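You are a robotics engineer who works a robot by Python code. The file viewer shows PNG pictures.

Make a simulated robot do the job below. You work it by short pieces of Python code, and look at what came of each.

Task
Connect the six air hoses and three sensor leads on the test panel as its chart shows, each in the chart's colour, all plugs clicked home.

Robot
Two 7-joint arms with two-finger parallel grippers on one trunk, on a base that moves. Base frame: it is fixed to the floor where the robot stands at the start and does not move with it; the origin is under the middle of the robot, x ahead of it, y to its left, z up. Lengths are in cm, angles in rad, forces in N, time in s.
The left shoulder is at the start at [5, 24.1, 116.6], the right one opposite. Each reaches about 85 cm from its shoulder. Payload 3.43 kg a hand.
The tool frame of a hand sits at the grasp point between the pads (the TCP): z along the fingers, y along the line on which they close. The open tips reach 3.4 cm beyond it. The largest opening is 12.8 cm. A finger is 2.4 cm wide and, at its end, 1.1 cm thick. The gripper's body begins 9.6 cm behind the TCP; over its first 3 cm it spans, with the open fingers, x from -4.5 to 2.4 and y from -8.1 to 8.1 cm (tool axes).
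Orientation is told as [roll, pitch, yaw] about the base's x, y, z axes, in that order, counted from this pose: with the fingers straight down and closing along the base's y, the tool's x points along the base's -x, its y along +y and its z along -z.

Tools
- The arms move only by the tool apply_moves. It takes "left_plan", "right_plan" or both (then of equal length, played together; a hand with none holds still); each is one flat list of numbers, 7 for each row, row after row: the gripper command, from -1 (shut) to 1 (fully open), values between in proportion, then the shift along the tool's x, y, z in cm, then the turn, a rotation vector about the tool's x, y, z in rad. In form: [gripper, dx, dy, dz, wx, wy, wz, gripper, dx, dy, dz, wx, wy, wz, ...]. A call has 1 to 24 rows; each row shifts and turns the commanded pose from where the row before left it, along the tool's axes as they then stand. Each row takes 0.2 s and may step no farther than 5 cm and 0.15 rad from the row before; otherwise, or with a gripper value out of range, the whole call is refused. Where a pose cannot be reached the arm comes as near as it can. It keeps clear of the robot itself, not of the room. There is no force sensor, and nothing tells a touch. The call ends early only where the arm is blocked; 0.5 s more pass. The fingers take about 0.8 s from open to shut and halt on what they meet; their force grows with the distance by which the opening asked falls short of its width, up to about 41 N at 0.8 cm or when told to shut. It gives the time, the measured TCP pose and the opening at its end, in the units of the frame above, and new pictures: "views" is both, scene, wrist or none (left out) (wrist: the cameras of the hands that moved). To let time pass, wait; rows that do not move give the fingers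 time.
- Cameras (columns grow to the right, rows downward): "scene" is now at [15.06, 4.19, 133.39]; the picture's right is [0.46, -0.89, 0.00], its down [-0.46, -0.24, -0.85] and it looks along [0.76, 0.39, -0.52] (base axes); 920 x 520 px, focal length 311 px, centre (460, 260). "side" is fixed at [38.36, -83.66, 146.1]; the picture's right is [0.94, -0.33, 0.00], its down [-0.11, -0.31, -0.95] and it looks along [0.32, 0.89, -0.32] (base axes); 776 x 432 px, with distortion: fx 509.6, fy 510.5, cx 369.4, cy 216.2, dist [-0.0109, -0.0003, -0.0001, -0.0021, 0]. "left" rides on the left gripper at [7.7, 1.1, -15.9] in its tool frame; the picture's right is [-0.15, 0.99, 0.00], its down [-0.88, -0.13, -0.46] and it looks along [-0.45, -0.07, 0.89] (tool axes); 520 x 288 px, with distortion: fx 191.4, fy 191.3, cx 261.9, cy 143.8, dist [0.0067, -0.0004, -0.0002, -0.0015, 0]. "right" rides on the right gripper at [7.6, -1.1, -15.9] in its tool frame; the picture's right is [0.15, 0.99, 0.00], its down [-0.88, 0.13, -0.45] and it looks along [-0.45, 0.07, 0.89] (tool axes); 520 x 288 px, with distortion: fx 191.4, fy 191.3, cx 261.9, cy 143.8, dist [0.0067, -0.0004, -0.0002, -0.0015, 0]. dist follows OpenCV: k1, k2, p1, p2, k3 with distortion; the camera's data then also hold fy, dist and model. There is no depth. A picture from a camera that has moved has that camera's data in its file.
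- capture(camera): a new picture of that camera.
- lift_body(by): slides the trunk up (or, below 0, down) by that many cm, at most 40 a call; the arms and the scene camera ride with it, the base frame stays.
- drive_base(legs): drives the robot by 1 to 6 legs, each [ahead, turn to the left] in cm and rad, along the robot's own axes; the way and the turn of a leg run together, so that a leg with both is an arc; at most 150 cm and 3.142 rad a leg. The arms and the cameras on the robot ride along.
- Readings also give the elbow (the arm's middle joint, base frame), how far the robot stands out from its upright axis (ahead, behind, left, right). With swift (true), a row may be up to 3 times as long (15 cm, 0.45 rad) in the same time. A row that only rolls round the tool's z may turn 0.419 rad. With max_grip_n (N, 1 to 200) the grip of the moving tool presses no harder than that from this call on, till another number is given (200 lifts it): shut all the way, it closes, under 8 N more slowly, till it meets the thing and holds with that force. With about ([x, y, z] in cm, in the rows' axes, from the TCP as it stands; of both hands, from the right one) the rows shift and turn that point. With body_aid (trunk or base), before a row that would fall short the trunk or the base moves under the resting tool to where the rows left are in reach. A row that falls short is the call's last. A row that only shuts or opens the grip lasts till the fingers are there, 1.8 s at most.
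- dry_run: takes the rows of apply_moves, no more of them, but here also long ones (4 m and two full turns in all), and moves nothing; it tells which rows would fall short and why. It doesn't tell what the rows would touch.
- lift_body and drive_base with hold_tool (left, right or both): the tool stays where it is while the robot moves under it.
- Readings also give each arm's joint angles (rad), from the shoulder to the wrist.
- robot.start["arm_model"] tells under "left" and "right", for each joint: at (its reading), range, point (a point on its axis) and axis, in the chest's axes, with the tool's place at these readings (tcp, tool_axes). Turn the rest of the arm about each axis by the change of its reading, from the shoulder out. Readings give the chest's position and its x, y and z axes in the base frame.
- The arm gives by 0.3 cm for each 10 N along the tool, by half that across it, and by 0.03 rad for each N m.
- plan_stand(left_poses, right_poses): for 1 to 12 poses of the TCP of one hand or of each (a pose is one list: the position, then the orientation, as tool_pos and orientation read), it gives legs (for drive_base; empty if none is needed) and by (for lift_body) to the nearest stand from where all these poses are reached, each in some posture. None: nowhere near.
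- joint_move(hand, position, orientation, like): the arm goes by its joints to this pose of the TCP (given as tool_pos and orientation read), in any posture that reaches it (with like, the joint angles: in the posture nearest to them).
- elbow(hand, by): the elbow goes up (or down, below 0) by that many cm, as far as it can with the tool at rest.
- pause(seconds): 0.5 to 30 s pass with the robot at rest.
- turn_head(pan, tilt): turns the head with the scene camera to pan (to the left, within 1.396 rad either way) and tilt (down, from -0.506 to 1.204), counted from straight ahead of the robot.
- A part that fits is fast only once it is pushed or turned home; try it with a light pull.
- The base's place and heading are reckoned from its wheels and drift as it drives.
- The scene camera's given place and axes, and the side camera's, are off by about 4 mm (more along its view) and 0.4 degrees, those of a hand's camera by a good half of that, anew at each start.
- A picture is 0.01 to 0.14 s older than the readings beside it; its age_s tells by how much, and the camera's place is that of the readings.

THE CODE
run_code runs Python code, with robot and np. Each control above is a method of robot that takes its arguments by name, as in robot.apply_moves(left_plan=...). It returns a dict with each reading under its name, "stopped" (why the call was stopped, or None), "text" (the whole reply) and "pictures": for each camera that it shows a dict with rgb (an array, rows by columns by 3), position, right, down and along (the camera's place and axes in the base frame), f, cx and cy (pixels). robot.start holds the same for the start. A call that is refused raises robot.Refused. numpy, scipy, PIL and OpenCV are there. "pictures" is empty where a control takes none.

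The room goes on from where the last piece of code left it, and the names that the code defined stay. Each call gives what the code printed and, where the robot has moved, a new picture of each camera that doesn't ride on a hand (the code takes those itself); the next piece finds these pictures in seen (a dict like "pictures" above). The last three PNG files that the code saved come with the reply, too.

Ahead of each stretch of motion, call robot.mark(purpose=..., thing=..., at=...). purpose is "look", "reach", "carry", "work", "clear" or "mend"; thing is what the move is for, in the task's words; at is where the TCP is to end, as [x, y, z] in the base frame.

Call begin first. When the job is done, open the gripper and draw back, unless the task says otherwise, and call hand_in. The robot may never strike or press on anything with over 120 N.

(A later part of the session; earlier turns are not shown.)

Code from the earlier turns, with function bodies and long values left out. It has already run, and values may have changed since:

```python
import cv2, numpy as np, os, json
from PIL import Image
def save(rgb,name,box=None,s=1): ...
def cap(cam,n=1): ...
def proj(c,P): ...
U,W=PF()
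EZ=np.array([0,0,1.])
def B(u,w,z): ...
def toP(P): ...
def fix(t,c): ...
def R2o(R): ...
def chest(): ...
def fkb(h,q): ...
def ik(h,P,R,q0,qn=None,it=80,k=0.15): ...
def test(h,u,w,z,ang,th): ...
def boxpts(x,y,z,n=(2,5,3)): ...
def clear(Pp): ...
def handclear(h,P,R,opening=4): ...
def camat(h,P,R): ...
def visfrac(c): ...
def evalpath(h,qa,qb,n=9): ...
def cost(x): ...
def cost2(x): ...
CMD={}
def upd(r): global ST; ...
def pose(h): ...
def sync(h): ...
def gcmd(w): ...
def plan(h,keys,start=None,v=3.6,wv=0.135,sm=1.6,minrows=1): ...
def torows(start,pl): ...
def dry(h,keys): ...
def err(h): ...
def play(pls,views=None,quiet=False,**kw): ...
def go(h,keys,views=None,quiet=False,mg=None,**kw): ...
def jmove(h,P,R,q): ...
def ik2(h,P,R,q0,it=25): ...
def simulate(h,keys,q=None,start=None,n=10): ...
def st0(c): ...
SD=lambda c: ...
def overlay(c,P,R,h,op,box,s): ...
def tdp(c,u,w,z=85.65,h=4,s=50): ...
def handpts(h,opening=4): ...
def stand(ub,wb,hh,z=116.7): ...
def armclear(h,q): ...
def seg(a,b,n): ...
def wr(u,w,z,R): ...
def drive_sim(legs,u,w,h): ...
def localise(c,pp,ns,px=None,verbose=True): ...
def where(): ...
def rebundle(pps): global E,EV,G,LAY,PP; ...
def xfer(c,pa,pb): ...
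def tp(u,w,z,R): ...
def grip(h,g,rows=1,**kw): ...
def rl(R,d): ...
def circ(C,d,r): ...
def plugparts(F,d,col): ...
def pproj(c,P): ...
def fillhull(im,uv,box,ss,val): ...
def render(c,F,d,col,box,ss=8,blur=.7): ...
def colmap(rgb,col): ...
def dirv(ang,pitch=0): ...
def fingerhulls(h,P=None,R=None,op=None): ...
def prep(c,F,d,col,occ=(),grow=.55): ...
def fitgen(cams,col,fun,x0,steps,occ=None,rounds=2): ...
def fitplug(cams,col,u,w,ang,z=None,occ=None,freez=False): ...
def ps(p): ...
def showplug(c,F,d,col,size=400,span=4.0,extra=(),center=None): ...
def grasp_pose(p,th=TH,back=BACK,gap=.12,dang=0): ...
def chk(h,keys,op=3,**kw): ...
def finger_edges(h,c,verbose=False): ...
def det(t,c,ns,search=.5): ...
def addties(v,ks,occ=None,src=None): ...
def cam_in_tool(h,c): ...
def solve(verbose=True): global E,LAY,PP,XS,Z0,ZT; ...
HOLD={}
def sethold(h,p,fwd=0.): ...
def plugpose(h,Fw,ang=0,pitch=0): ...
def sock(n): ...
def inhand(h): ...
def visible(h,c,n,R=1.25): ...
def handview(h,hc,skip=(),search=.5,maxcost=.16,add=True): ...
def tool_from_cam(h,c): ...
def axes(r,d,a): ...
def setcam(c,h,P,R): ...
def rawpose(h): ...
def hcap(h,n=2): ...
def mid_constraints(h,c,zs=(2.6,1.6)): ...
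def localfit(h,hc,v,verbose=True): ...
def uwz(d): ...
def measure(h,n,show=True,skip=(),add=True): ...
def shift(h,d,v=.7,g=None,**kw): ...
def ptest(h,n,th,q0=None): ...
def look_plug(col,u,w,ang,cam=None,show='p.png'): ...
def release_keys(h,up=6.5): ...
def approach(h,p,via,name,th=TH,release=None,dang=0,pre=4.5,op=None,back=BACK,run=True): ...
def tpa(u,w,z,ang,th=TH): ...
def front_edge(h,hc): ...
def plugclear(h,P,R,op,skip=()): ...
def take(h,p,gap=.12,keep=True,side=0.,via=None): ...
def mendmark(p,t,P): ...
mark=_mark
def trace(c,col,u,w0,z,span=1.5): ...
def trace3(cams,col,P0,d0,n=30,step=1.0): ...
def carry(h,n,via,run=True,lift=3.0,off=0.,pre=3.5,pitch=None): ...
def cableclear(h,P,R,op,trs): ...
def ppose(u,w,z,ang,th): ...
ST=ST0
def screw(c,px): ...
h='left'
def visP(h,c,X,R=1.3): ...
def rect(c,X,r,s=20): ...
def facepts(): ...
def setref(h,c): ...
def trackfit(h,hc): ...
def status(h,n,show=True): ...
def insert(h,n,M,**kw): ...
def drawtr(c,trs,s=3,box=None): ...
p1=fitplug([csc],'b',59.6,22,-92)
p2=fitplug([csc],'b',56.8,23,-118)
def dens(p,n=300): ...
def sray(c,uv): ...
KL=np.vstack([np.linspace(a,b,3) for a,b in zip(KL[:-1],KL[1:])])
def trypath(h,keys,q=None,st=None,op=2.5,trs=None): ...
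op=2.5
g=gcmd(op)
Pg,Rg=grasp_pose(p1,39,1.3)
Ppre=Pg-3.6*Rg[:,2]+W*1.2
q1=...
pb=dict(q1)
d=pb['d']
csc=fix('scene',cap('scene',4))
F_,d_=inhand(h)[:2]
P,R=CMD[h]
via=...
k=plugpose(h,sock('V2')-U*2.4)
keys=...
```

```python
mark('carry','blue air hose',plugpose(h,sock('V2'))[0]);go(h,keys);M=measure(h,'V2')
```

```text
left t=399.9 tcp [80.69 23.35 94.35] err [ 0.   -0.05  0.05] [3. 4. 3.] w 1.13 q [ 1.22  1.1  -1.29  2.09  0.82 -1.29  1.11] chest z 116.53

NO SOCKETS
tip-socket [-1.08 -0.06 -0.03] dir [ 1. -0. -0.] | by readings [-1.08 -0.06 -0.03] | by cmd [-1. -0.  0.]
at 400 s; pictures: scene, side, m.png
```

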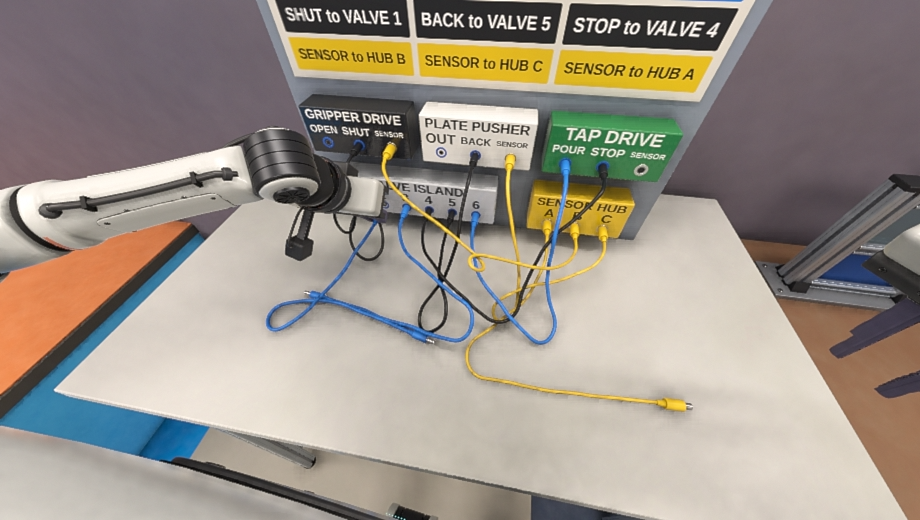

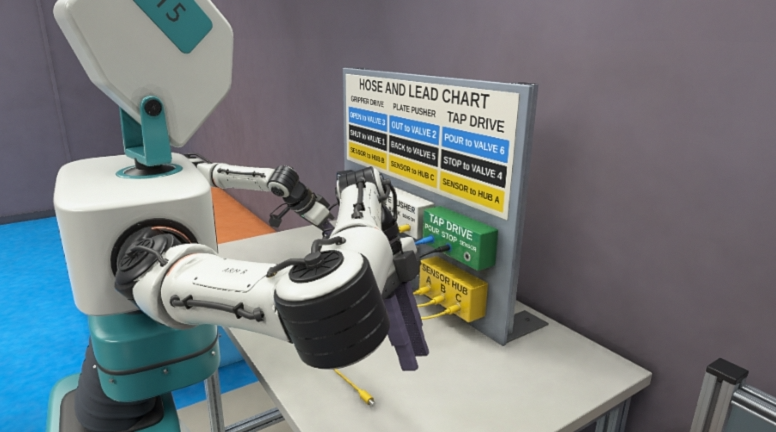

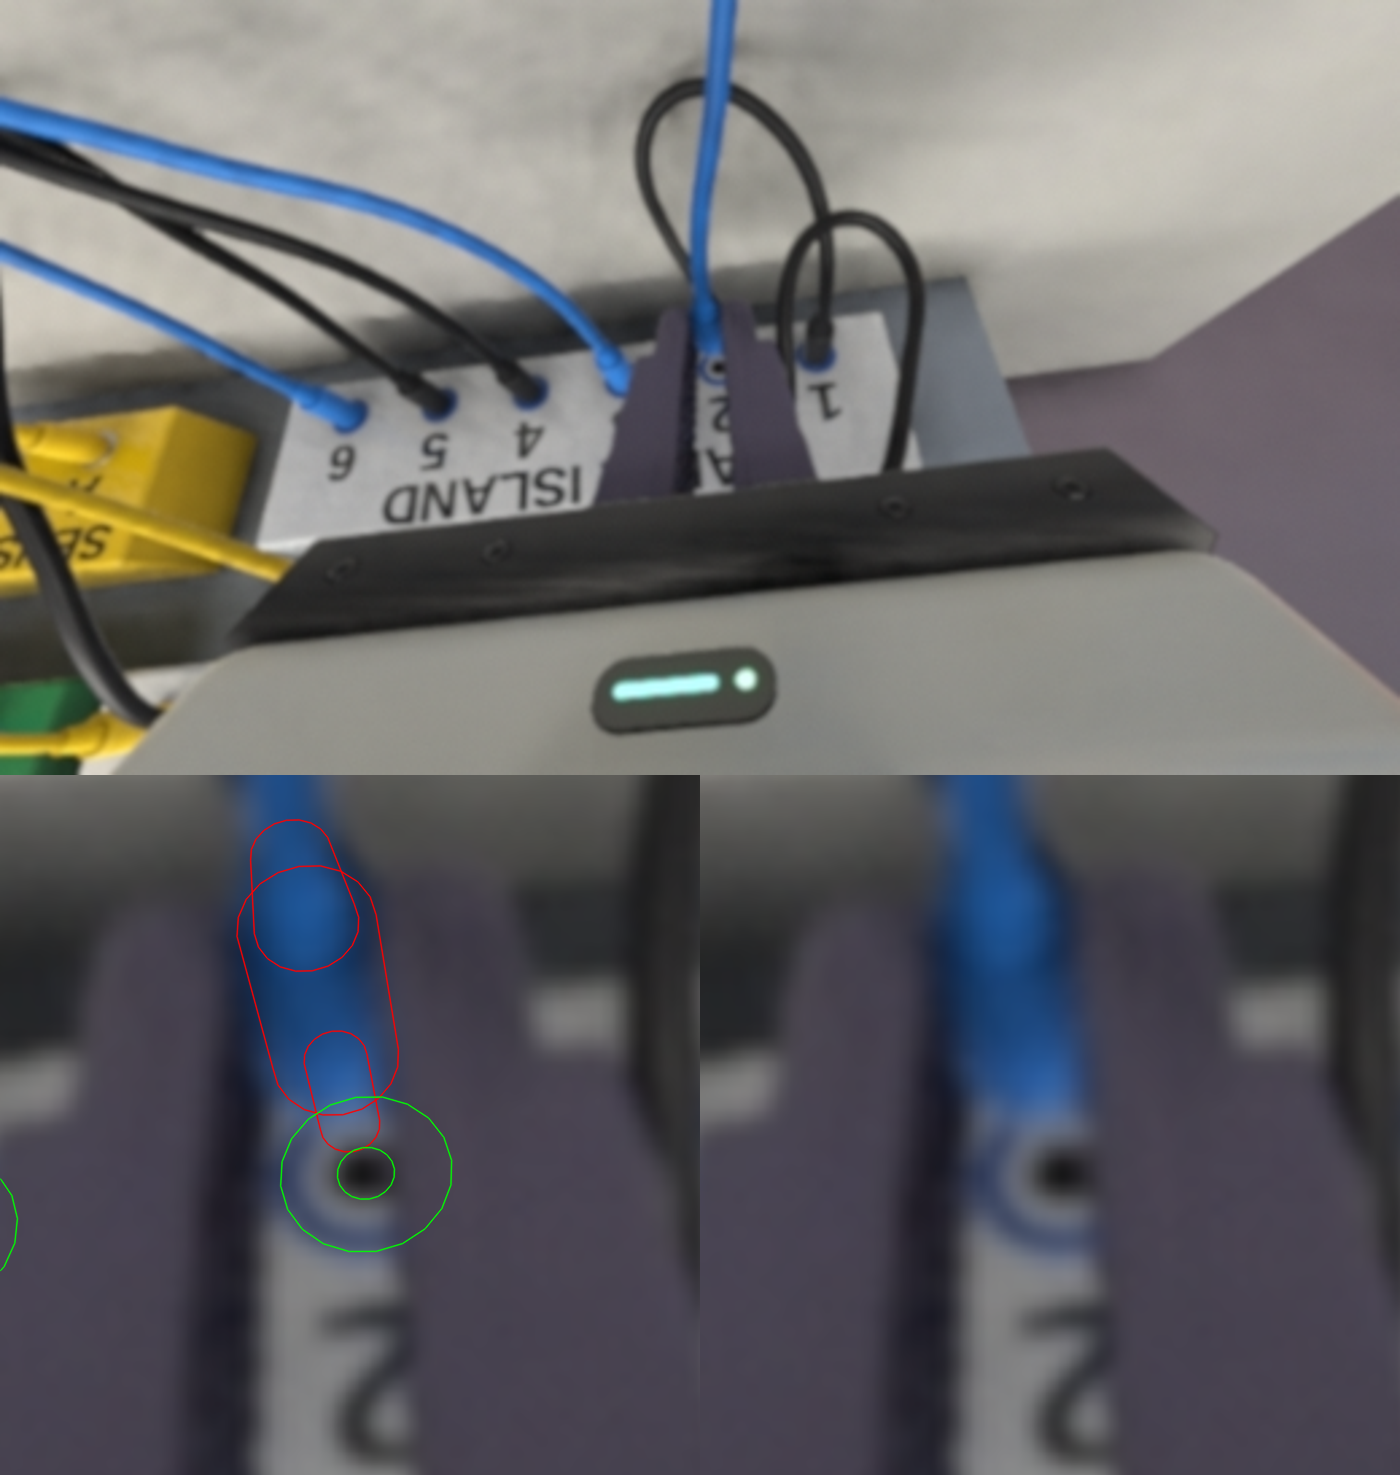

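```python
csc=fix('scene',cap('scene',4));hc=hcap(h)
save(csc['rgb'],'a.png',(320,130,440,280),9)
x=hc['rgb'].astype(float);x=(np.clip(x/255,0,1)**.6*255).astype(np.uint8);save(x,'b.png',(215,15,365,190),8)
```

```text
at 400 s; pictures: a.png, b.png
```

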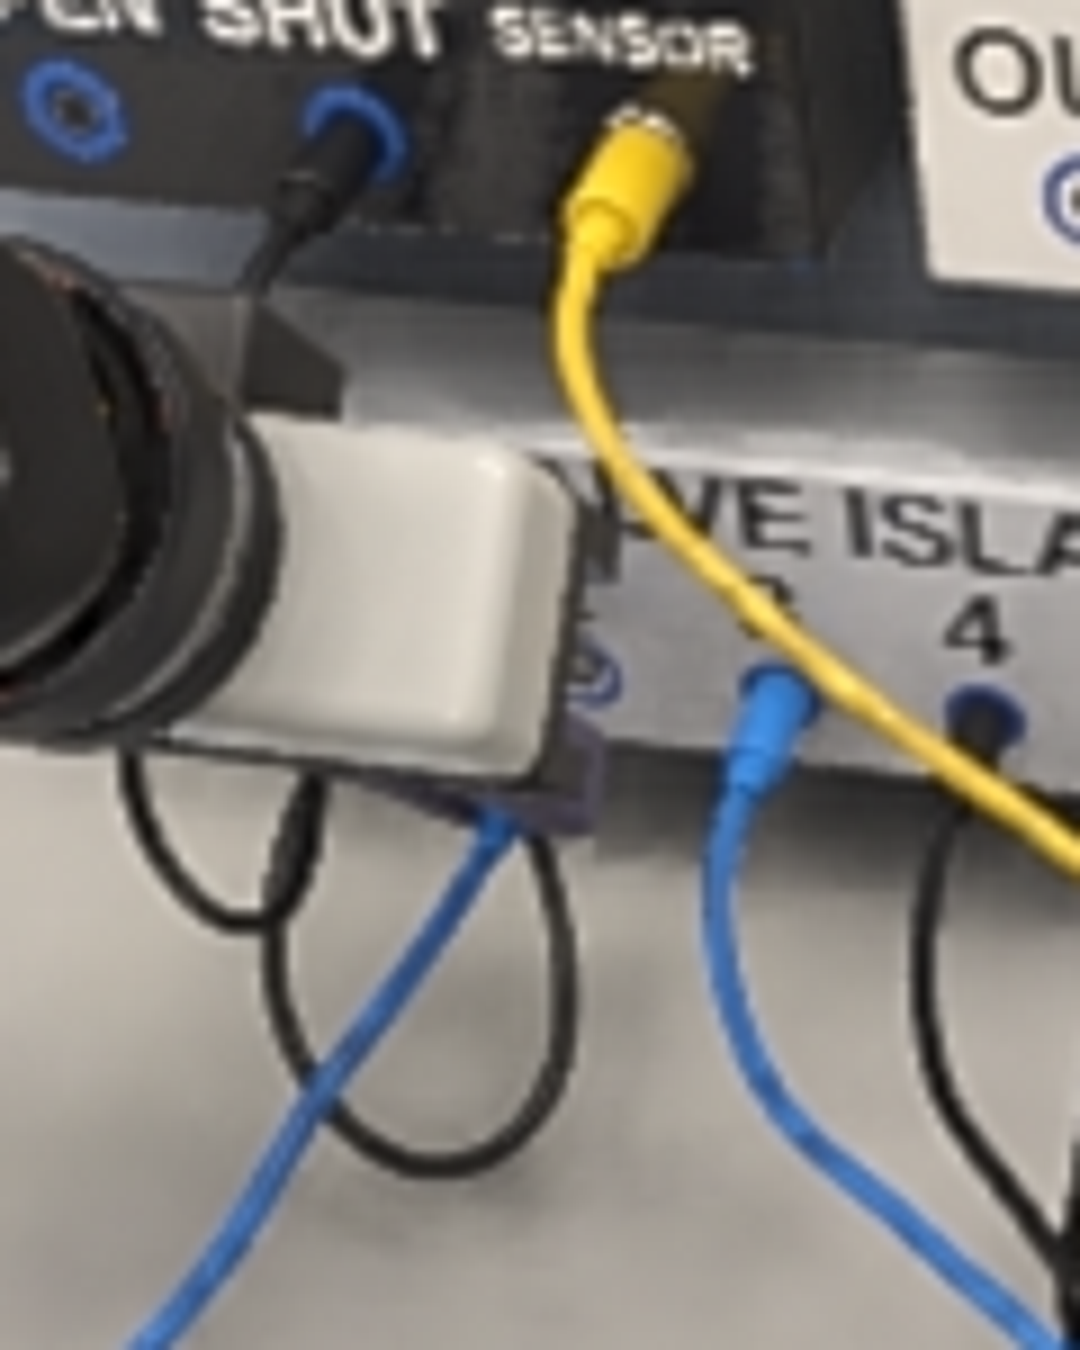

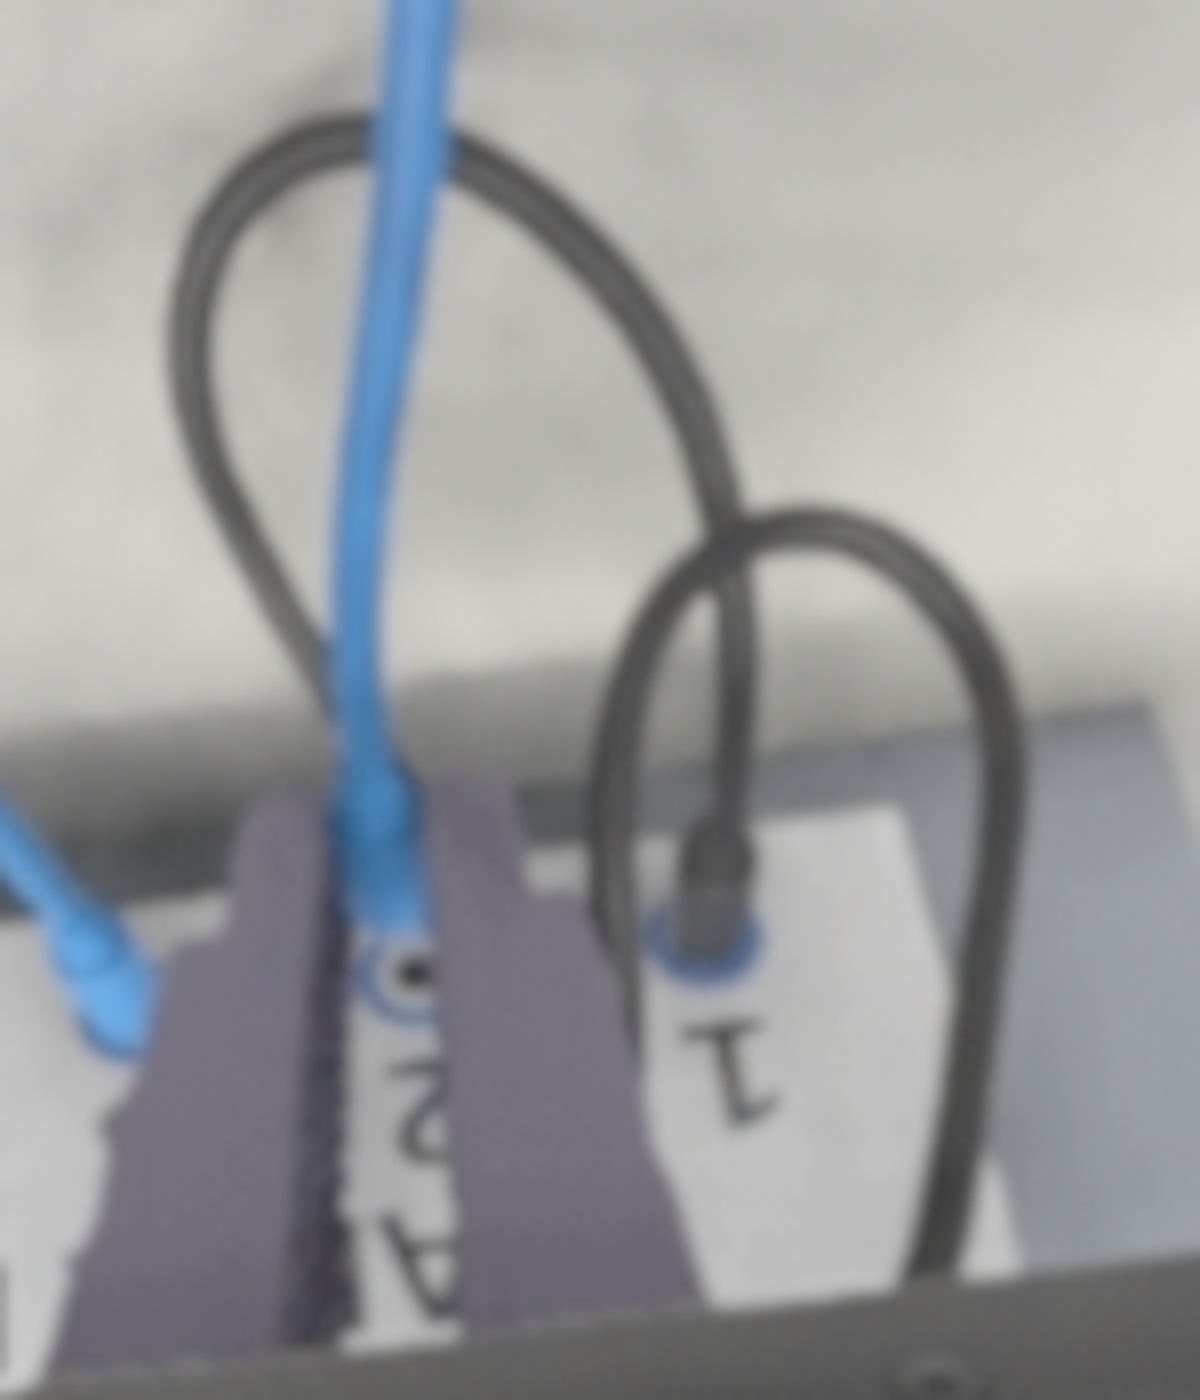

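```python
chl=fix(h,hc)
def tri(A_,B_,c1,c2,zr=(85,106)):
    for uv in A_:
        d=sray(c1,uv);zs=np.linspace(*zr,421);X=c1['position']+((zs-c1['position'][2])/d[2])[:,None]*d
        q=proj(c2,X);D=np.linalg.norm(q[:,None]-B_[None],axis=2).min(1)
        loc=[i for i in range(1,len(D)-1) if D[i]<=D[i-1] and D[i]<D[i+1] and D[i]<3]
        print([toP(X[i]).round(1).tolist() for i in loc])
A1=np.array([(535,845),(560,920),(565,1010),(550,1090),(500,1145),(440,1168),(370,1145),(310,1080),(275,980),(275,900),(310,780)])/9+[320,130]
B1=dens(np.array([(400,790),(325,680),(260,570),(205,450),(188,340),(215,230),(290,155),(370,138),(480,170),(600,270),(690,410),(730,540),(738,680),(730,820)])/8+[215,15],900)
tri(A1,B1,csc,chl);print()
A2=np.array([(130,760),(160,860),(240,920),(290,890),(320,790)])/9+[320,130]
B2=dens(np.array([(640,1050),(612,880),(615,740),(660,610),(730,545),(820,525),(920,580),(990,700),(1000,830),(975,1030),(935,1270)])/8+[215,15],900)
tri(A2,B2,csc,chl)
P,R=pose(h)
for x in (-1.2,1.2):
    for z in (3.4,.2,-3): print(x,z,[toP(P+R@[x,y,z]).round(1).tolist() for y in (.55,1.65)],(proj(chl,P+R@[x,1.65,z])-[215,15])*8)
```

```text
[[82.3, 23.3, 90.0]]
[[81.2, 22.6, 89.0]]
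[[79.4, 22.0, 88.1]]
[[77.8, 21.9, 87.4]]
[[76.3, 22.6, 87.0]]
[[75.8, 23.8, 86.6]]
[[75.6, 25.1, 87.4], [73.6, 23.6, 89.8]]
[[76.4, 26.5, 88.2], [71.8, 23.1, 93.7]]
[[78.0, 27.6, 89.4], [72.3, 23.4, 95.6], [64.1, 17.4, 104.6]]
[[79.4, 28.0, 90.4], [73.8, 24.0, 96.1]]
[[82.0, 28.0, 91.4]]

[[79.7, 30.3, 93.6]]
[[79.2, 30.1, 91.4], [72.9, 25.2, 97.7]]
[[79.1, 28.7, 90.0], [76.2, 26.6, 93.0]]
[[84.1, 30.8, 86.0], [77.9, 26.5, 92.2]]
[[79.3, 26.0, 93.8]]
-1.2 3.4 [[83.7, 23.9, 92.4], [83.7, 25.0, 92.4]] [518.77 930.78]
-1.2 0.2 [[81.7, 23.9, 94.9], [81.7, 25.0, 94.9]] [ 540.2  1037.23]
-1.2 -3 [[79.7, 23.9, 97.4], [79.7, 25.0, 97.4]] [ 569.42 1182.46]
1.2 3.4 [[81.8, 23.9, 90.9], [81.8, 25.0, 90.9]] [499.67 765.56]
1.2 0.2 [[79.8, 23.9, 93.4], [79.8, 25.0, 93.4]] [519.34 851.7 ]
1.2 -3 [[77.8, 23.9, 95.9], [77.8, 25.0, 95.9]] [546.7  971.53]
at 400 s; pictures: none, as the robot has not moved
```

```python
keys=[(*plugpose(h,B(83,21.5,93.6)),None,1.8),(*plugpose(h,B(81.5,18.6,95)),None,1.8)]
print(min(plugclear(h,p,R,1.1) for p,R,_ in plan(h,keys)))
if chk(h,keys,1.1):
    mark('mend','black air hose',keys[-1][0]);go(h,keys);hc=hcap(h);save(hc['rgb'],'h.png',s=3)
```

```text
(1.7, 'V3')
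rows 6 clear 2.9 q [ 1.3   0.98 -1.27  2.19  0.84 -1.49  1.23] margin 0.33 err 0.00
left t=401.4 tcp [78.05 18.57 97.88] err [-0.03 -0.03  0.03] [0. 2. 3.] w 1.13 q [ 1.29  0.98 -1.25  2.19  0.85 -1.49  1.22] chest z 116.53
at 401 s; pictures: scene, side, h.png
```

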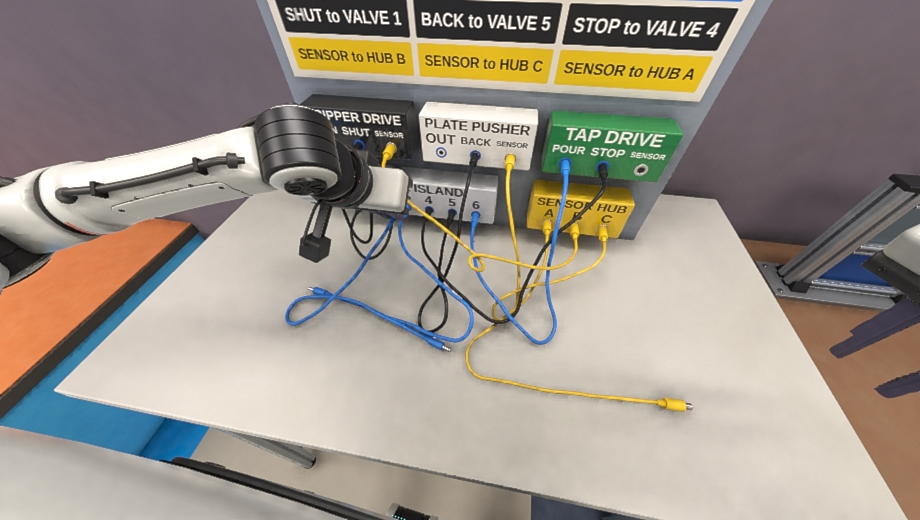

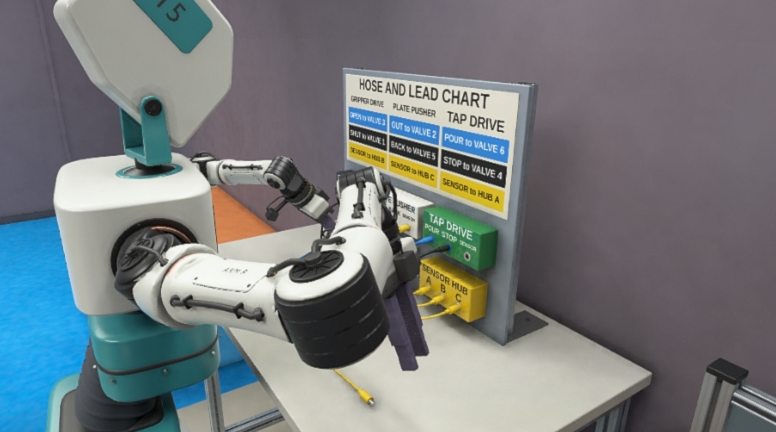

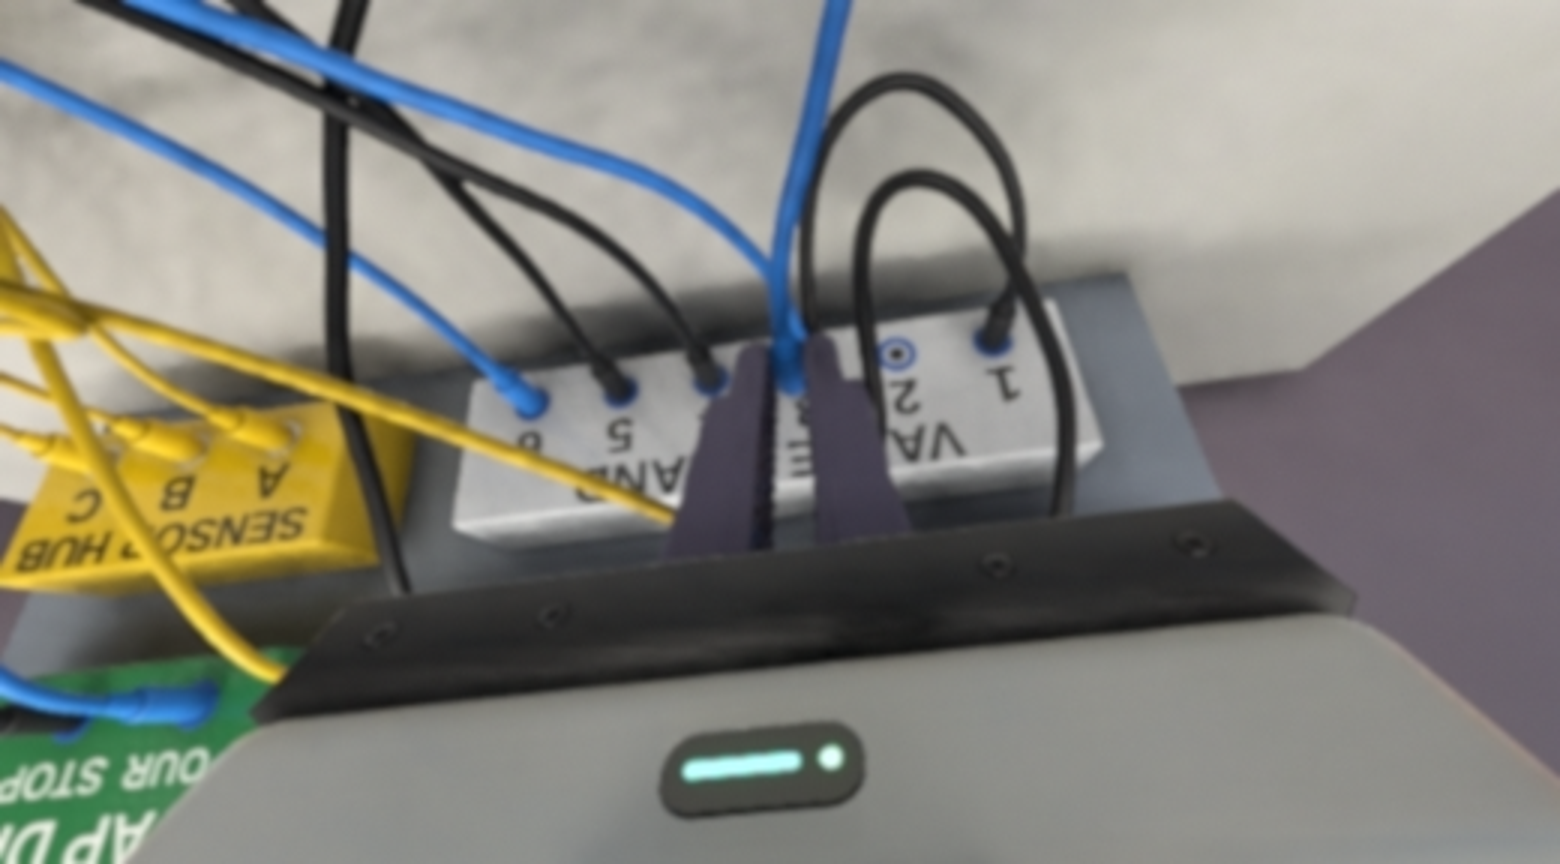

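```python
keys=[(*plugpose(h,B(77.3,18.6,100),0,-8),None,2.5),(*plugpose(h,B(73.5,17.5,106),0,-32),None,2.5)]
print(min(plugclear(h,p,R,1.1) for p,R,_ in plan(h,keys)))
if chk(h,keys,1.1):
    mark('mend','black air hose',keys[-1][0]);go(h,keys);hc=hcap(h);save(hc['rgb'],'h.png',s=3)
```

```text
(4.5, 'V3')
rows 8 clear 5.8 q [ 2.07  0.81 -1.67  1.78  1.86 -1.7   1.05] margin 0.31 err 0.00
left t=403.5 tcp [ 72.07  17.41 110.52] err [-0.04 -0.09  0.3 ] [ 2.  0. -2.] w 1.13 q [ 1.75  0.79 -1.25  1.79  1.69 -1.92  1.11] chest z 116.7
at 404 s; pictures: scene, side, h.png
```

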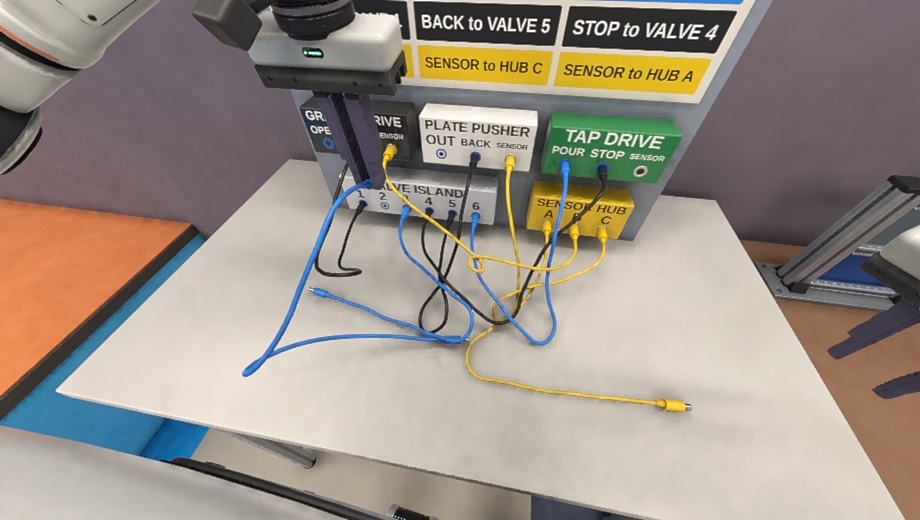

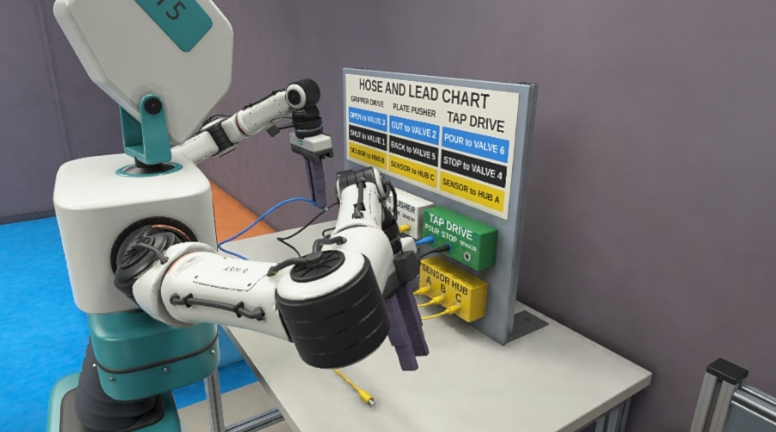

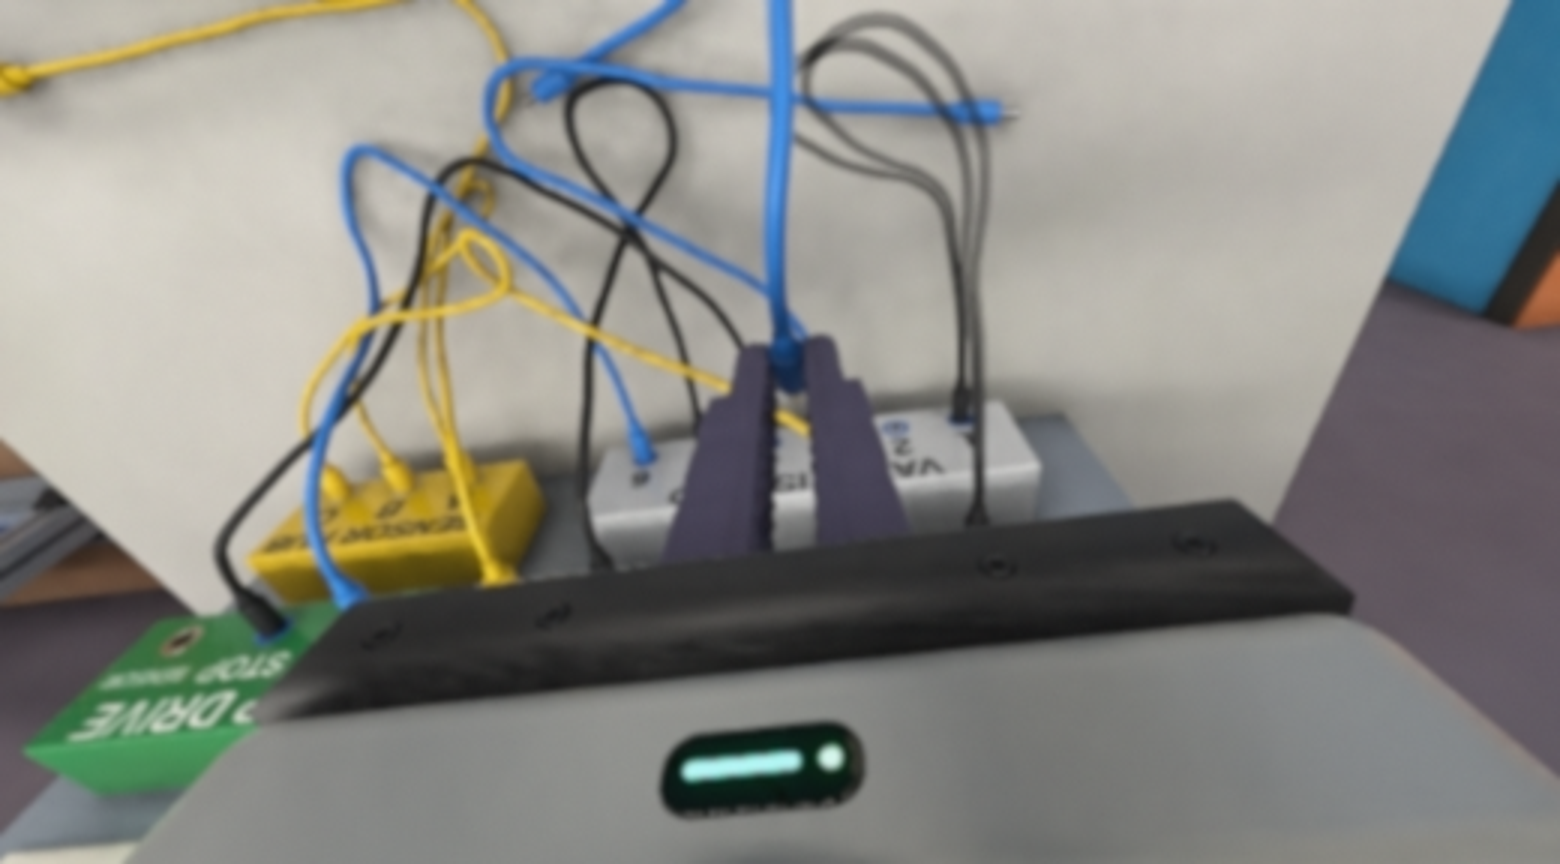

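```python
import time;time.sleep(1.5)
csc=fix('scene',cap('scene',2));hc=hcap(h);chl=fix(h,hc);csd=fix('side',cap('side',3))
save(csc['rgb'],'a.png',(220,130,500,400),5);save(hc['rgb'],'b.png',(130,0,400,200),5);save(csd['rgb'],'c.png',(200,170,370,290),7)
```

```text
at 405 s; pictures: a.png, b.png, c.png
```

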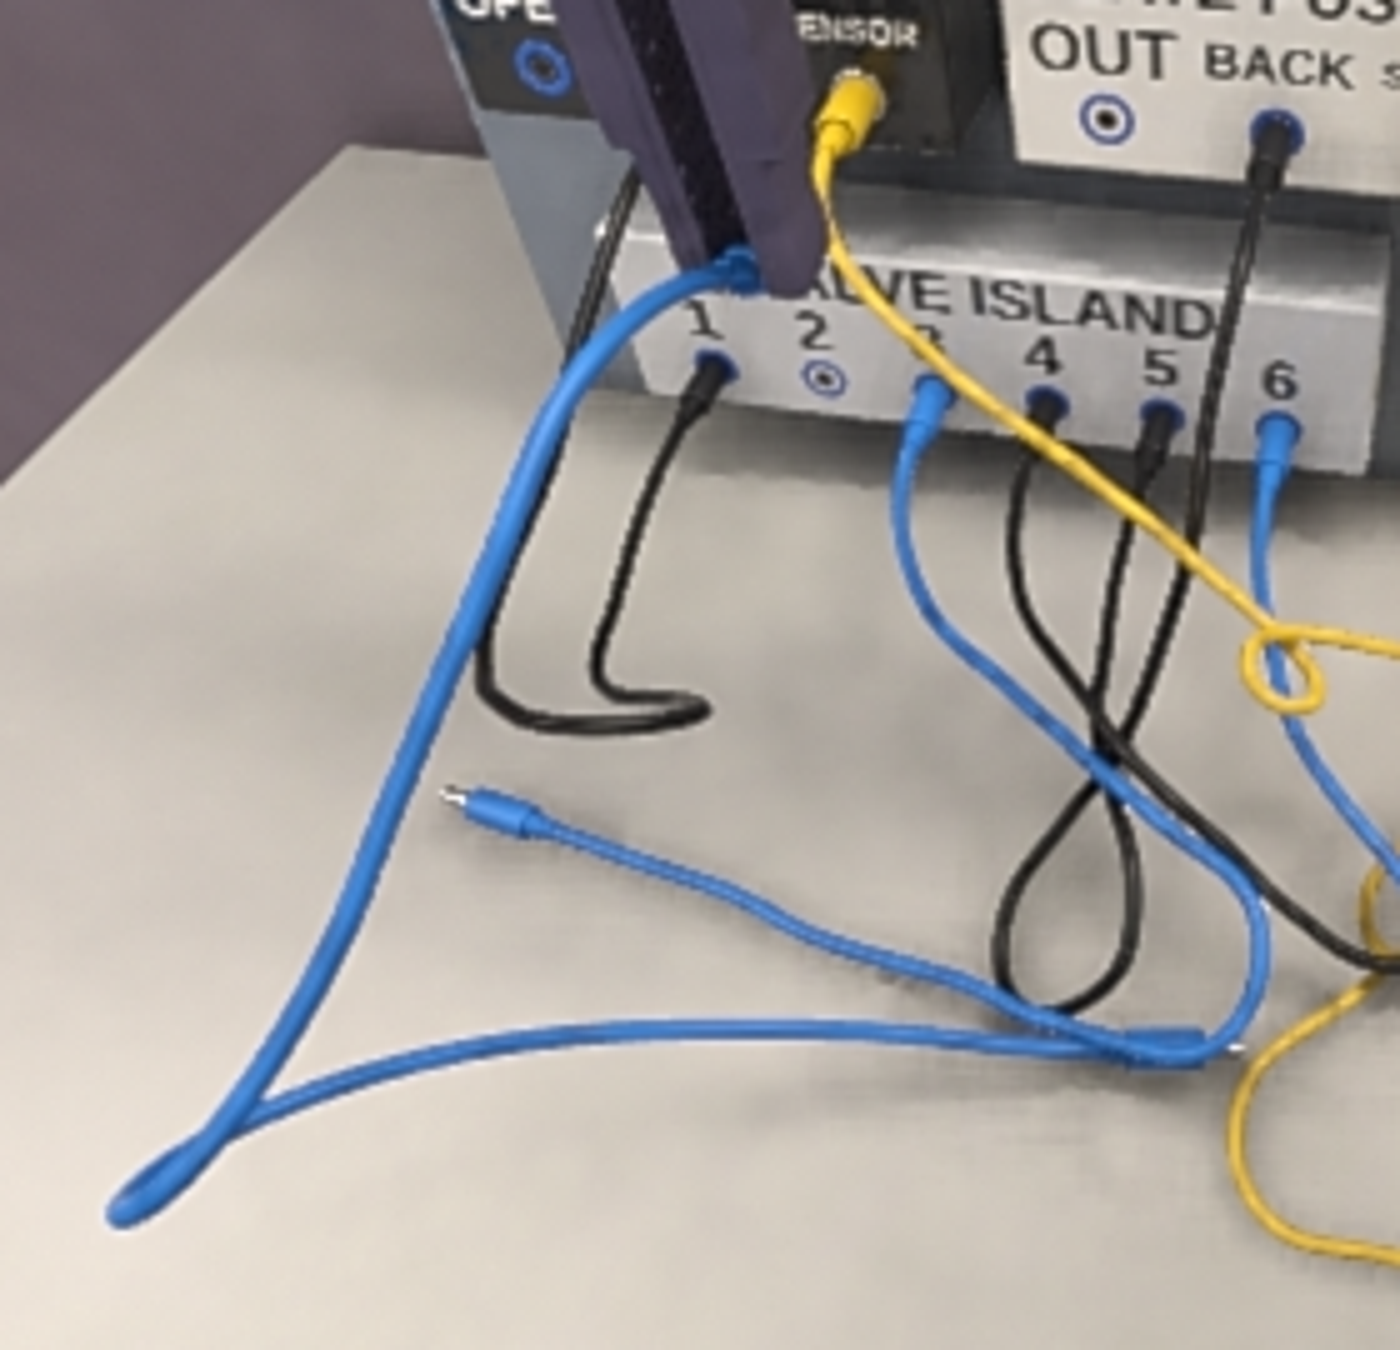

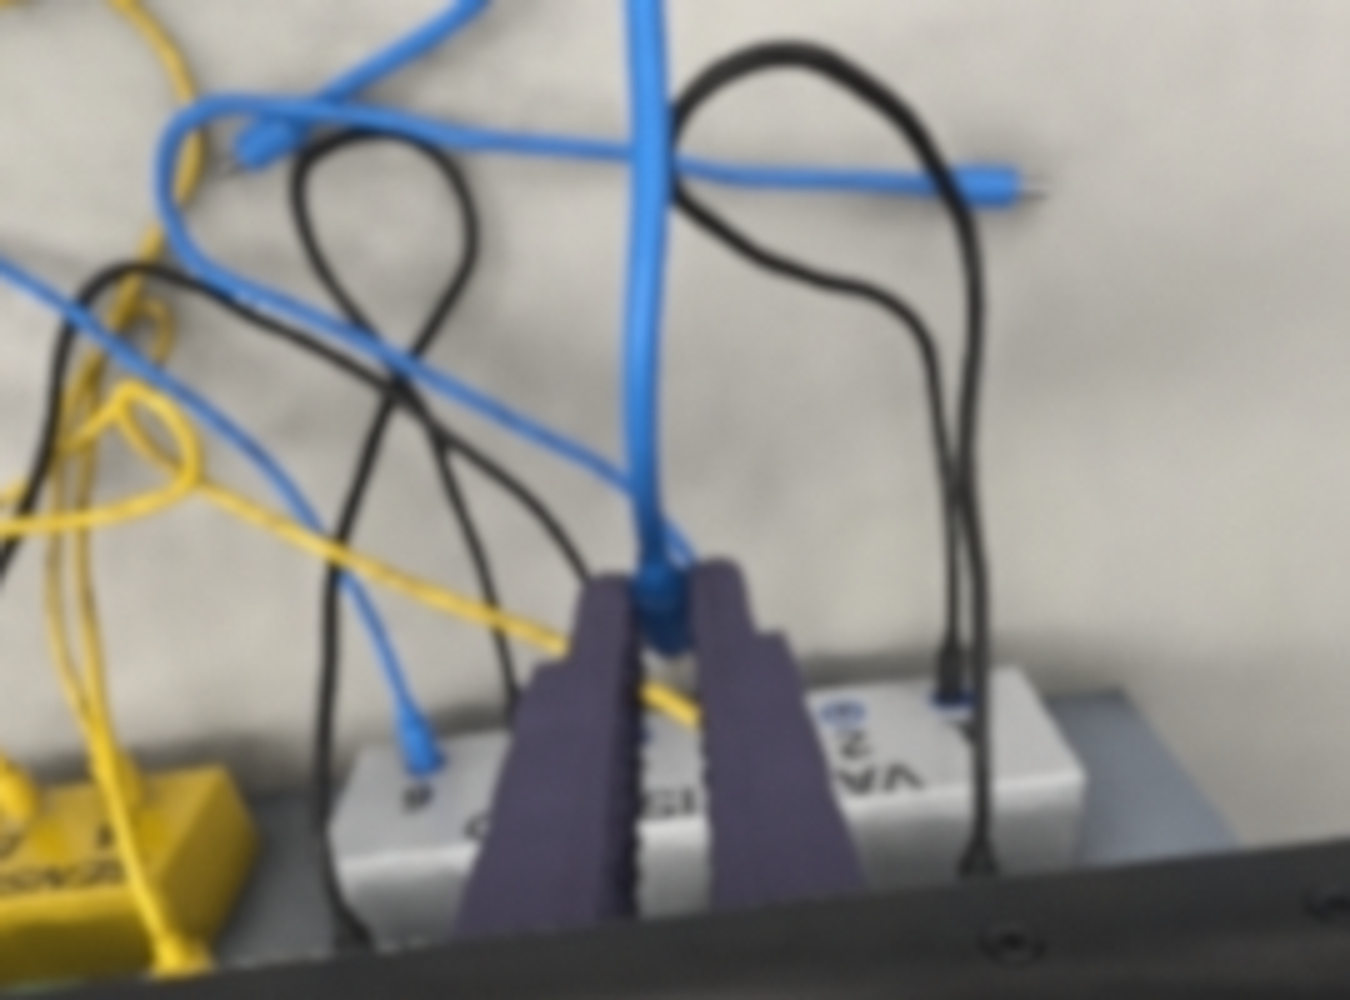

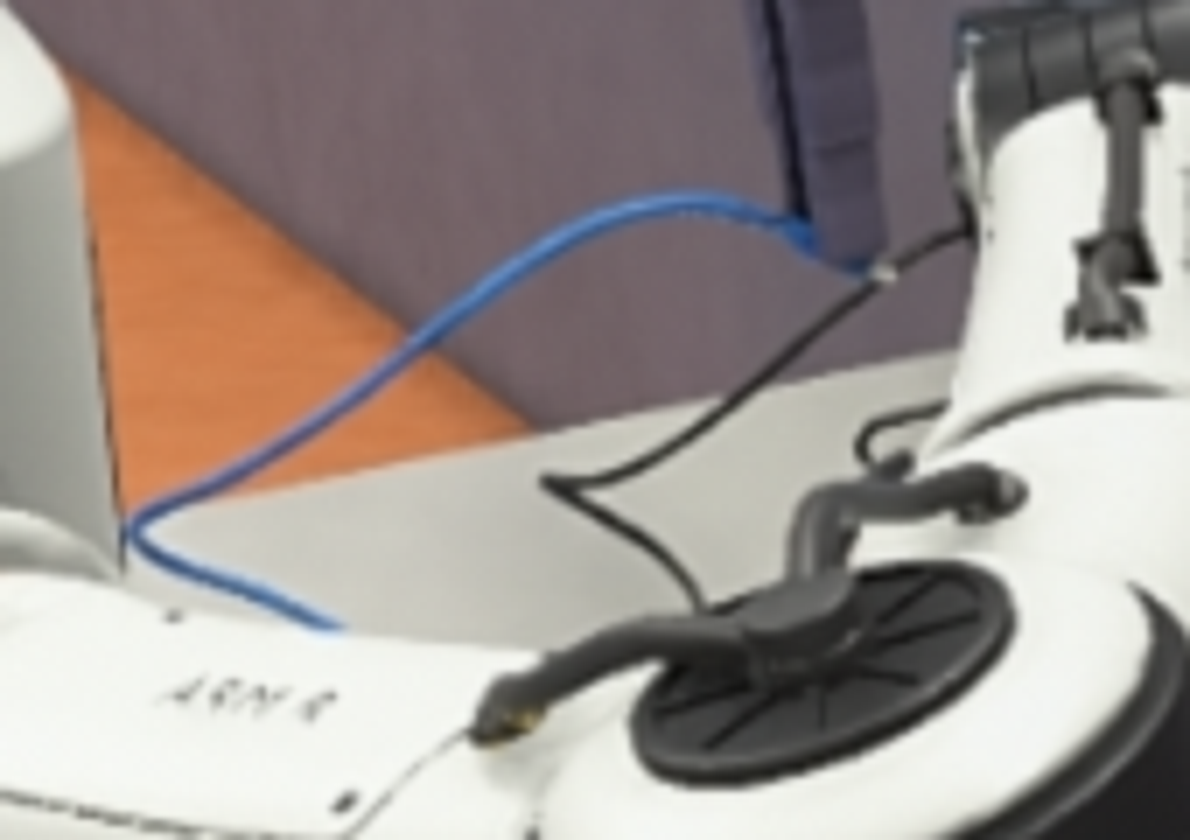

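```python
A1=np.array([(630,190),(600,280),(560,410),(520,520),(490,620),(484,680),(520,720),(590,728),(660,722),(705,710),(660,697),(610,688),(600,650),(620,570),(645,490),(680,425)])/5+[220,130]
B1=dens(np.array([(980,850),(978,650),(965,470),(975,320),(965,220),(925,140),(860,80),(790,55),(720,80),(675,140),(680,195),(740,245),(810,280),(880,298),(928,350),(945,480),(955,620)])/5+[130,0],900)
tri(A1,B1,csc,chl)
```

```text
[[80.5, 25.6, 103.4]]
[[77.6, 25.8, 102.0], [75.9, 24.5, 103.4]]
[[73.5, 25.8, 100.1], [72.4, 24.9, 101.1]]
[[70.7, 26.5, 98.0]]
[[68.2, 26.9, 96.0], [63.0, 21.9, 102.5]]
[[66.4, 26.4, 95.4], [66.3, 26.3, 95.6], [66.2, 26.2, 95.7], [64.2, 24.2, 98.4]]
[[69.3, 28.7, 89.6], [69.2, 28.7, 89.6], [63.2, 22.7, 98.2]]
[[63.0, 20.5, 98.5]]
[[69.6, 23.7, 90.1], [69.5, 23.6, 90.2], [64.0, 19.1, 97.9]]
[[66.3, 19.3, 95.6], [66.2, 19.2, 95.8]]
[[68.9, 22.7, 92.4], [68.8, 22.7, 92.6], [64.2, 19.0, 98.8]]
[[73.1, 28.0, 87.0], [73.0, 27.9, 87.1], [72.9, 27.8, 87.2], [72.8, 27.8, 87.3], [72.7, 27.7, 87.4], [72.6, 27.6, 87.6], [72.5, 27.4, 87.8], [72.4, 27.4, 87.9], [72.2, 27.2, 88.2], [72.1, 27.1, 88.2], [71.9, 27.0, 88.5], [71.9, 26.9, 88.6], [71.8, 26.9, 88.7], [71.6, 26.7, 89.0], [71.5, 26.6, 89.0], [71.4, 26.6, 89.2], [71.4, 26.5, 89.2], [70.4, 25.7, 90.6], [63.4, 19.7, 100.0]]
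[[75.8, 30.0, 85.7], [73.1, 27.7, 89.2], [73.0, 27.6, 89.2], [72.9, 27.5, 89.4], [70.9, 25.8, 92.0], [70.8, 25.7, 92.0], [69.4, 24.5, 93.8], [63.4, 19.5, 101.4]]
[[77.7, 29.2, 88.4], [77.6, 29.1, 88.5], [75.8, 27.8, 90.4], [66.6, 20.5, 100.9], [64.3, 18.8, 103.5]]
[[80.7, 29.1, 89.8], [80.6, 28.9, 90.0], [78.7, 27.6, 91.8], [78.6, 27.5, 92.0]]
[[85.4, 29.8, 89.0], [82.7, 28.0, 91.6]]
at 405 s; pictures: none, as the robot has not moved
```

```python
KL=np.array([B(*p) for p in [(82.7,25.5,104),(80.5,25.6,103.4),(77.6,25.8,102),(73.5,25.8,100.1),(70.7,26.5,98),(68.2,26.9,96),(66.3,26.3,95.6),(63.2,22.7,98.2),(63,20.5,98.5),(64,19.1,97.9),(66.3,19.3,95.6),(68.9,22.7,92.4),(71.5,26.6,89),(73,27.6,89.2),(75.8,27.8,90.4),(82.7,28,91.5)]]);KL=np.vstack([np.linspace(a,b,6) for a,b in zip(KL[:-1],KL[1:])])
k=plugpose(h,sock('V2')-U*2.4)
keys=[(*plugpose(h,B(75.5,20.5,100),0,-15),None,3),(*plugpose(h,B(79,22,94.5),0,-3),None,3),(k[0]-U*2.2+EZ*.4-W*.5,k[1],None,2.5),(*k,None,2)]
trypath(h,keys,op=1.1,trs={'k':KL})
if chk(h,keys,1.1):
    mark('carry','blue air hose',plugpose(h,sock('V2'))[0]);go(h,keys);M=measure(h,'V2')
```

```text
[ 74.3  20.5 100.5] [ 1.95  1.04 -1.71  2.16  1.45 -1.47  1.19] margin 0.19 0.0 elbow [ 50.  47. 123.] arm 22.4 cable 3.4
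[77.7 22.  94.8] [ 1.8   1.13 -1.83  2.26  1.   -1.27  1.32] margin 0.26 0.0 elbow [ 49.  49. 120.] arm 20.4 cable 1.0
[80.6 22.9 92.1] [ 1.72  1.12 -1.87  2.18  0.86 -1.16  1.34] margin 0.26 0.0 elbow [ 49.  49. 118.] arm 18.0 cable 0.1
[82.8 23.4 91.7] [ 1.71  1.09 -1.87  2.1   0.87 -1.12  1.29] margin 0.34 0.0 elbow [ 50.  48. 118.] arm 15.8 cable -0.4
rows 10 clear 2.7 q [ 1.68  1.1  -1.84  2.1   0.87 -1.13  1.28] margin 0.20 err 0.00
left t=407.1 tcp [80.61 23.28 94.28] err [-0.08 -0.12 -0.02] [-0.  1. -1.] w 1.13 q [ 1.39  1.11 -1.5   2.1   0.84 -1.23  1.18] chest z 116.52

NO SOCKETS
tip-socket [-1.07 -0.1  -0.06] dir [ 1.  0. -0.] | by readings [-1.07 -0.1  -0.06] | by cmd [-1. -0.  0.]
at 407 s; pictures: scene, side, m.png
```

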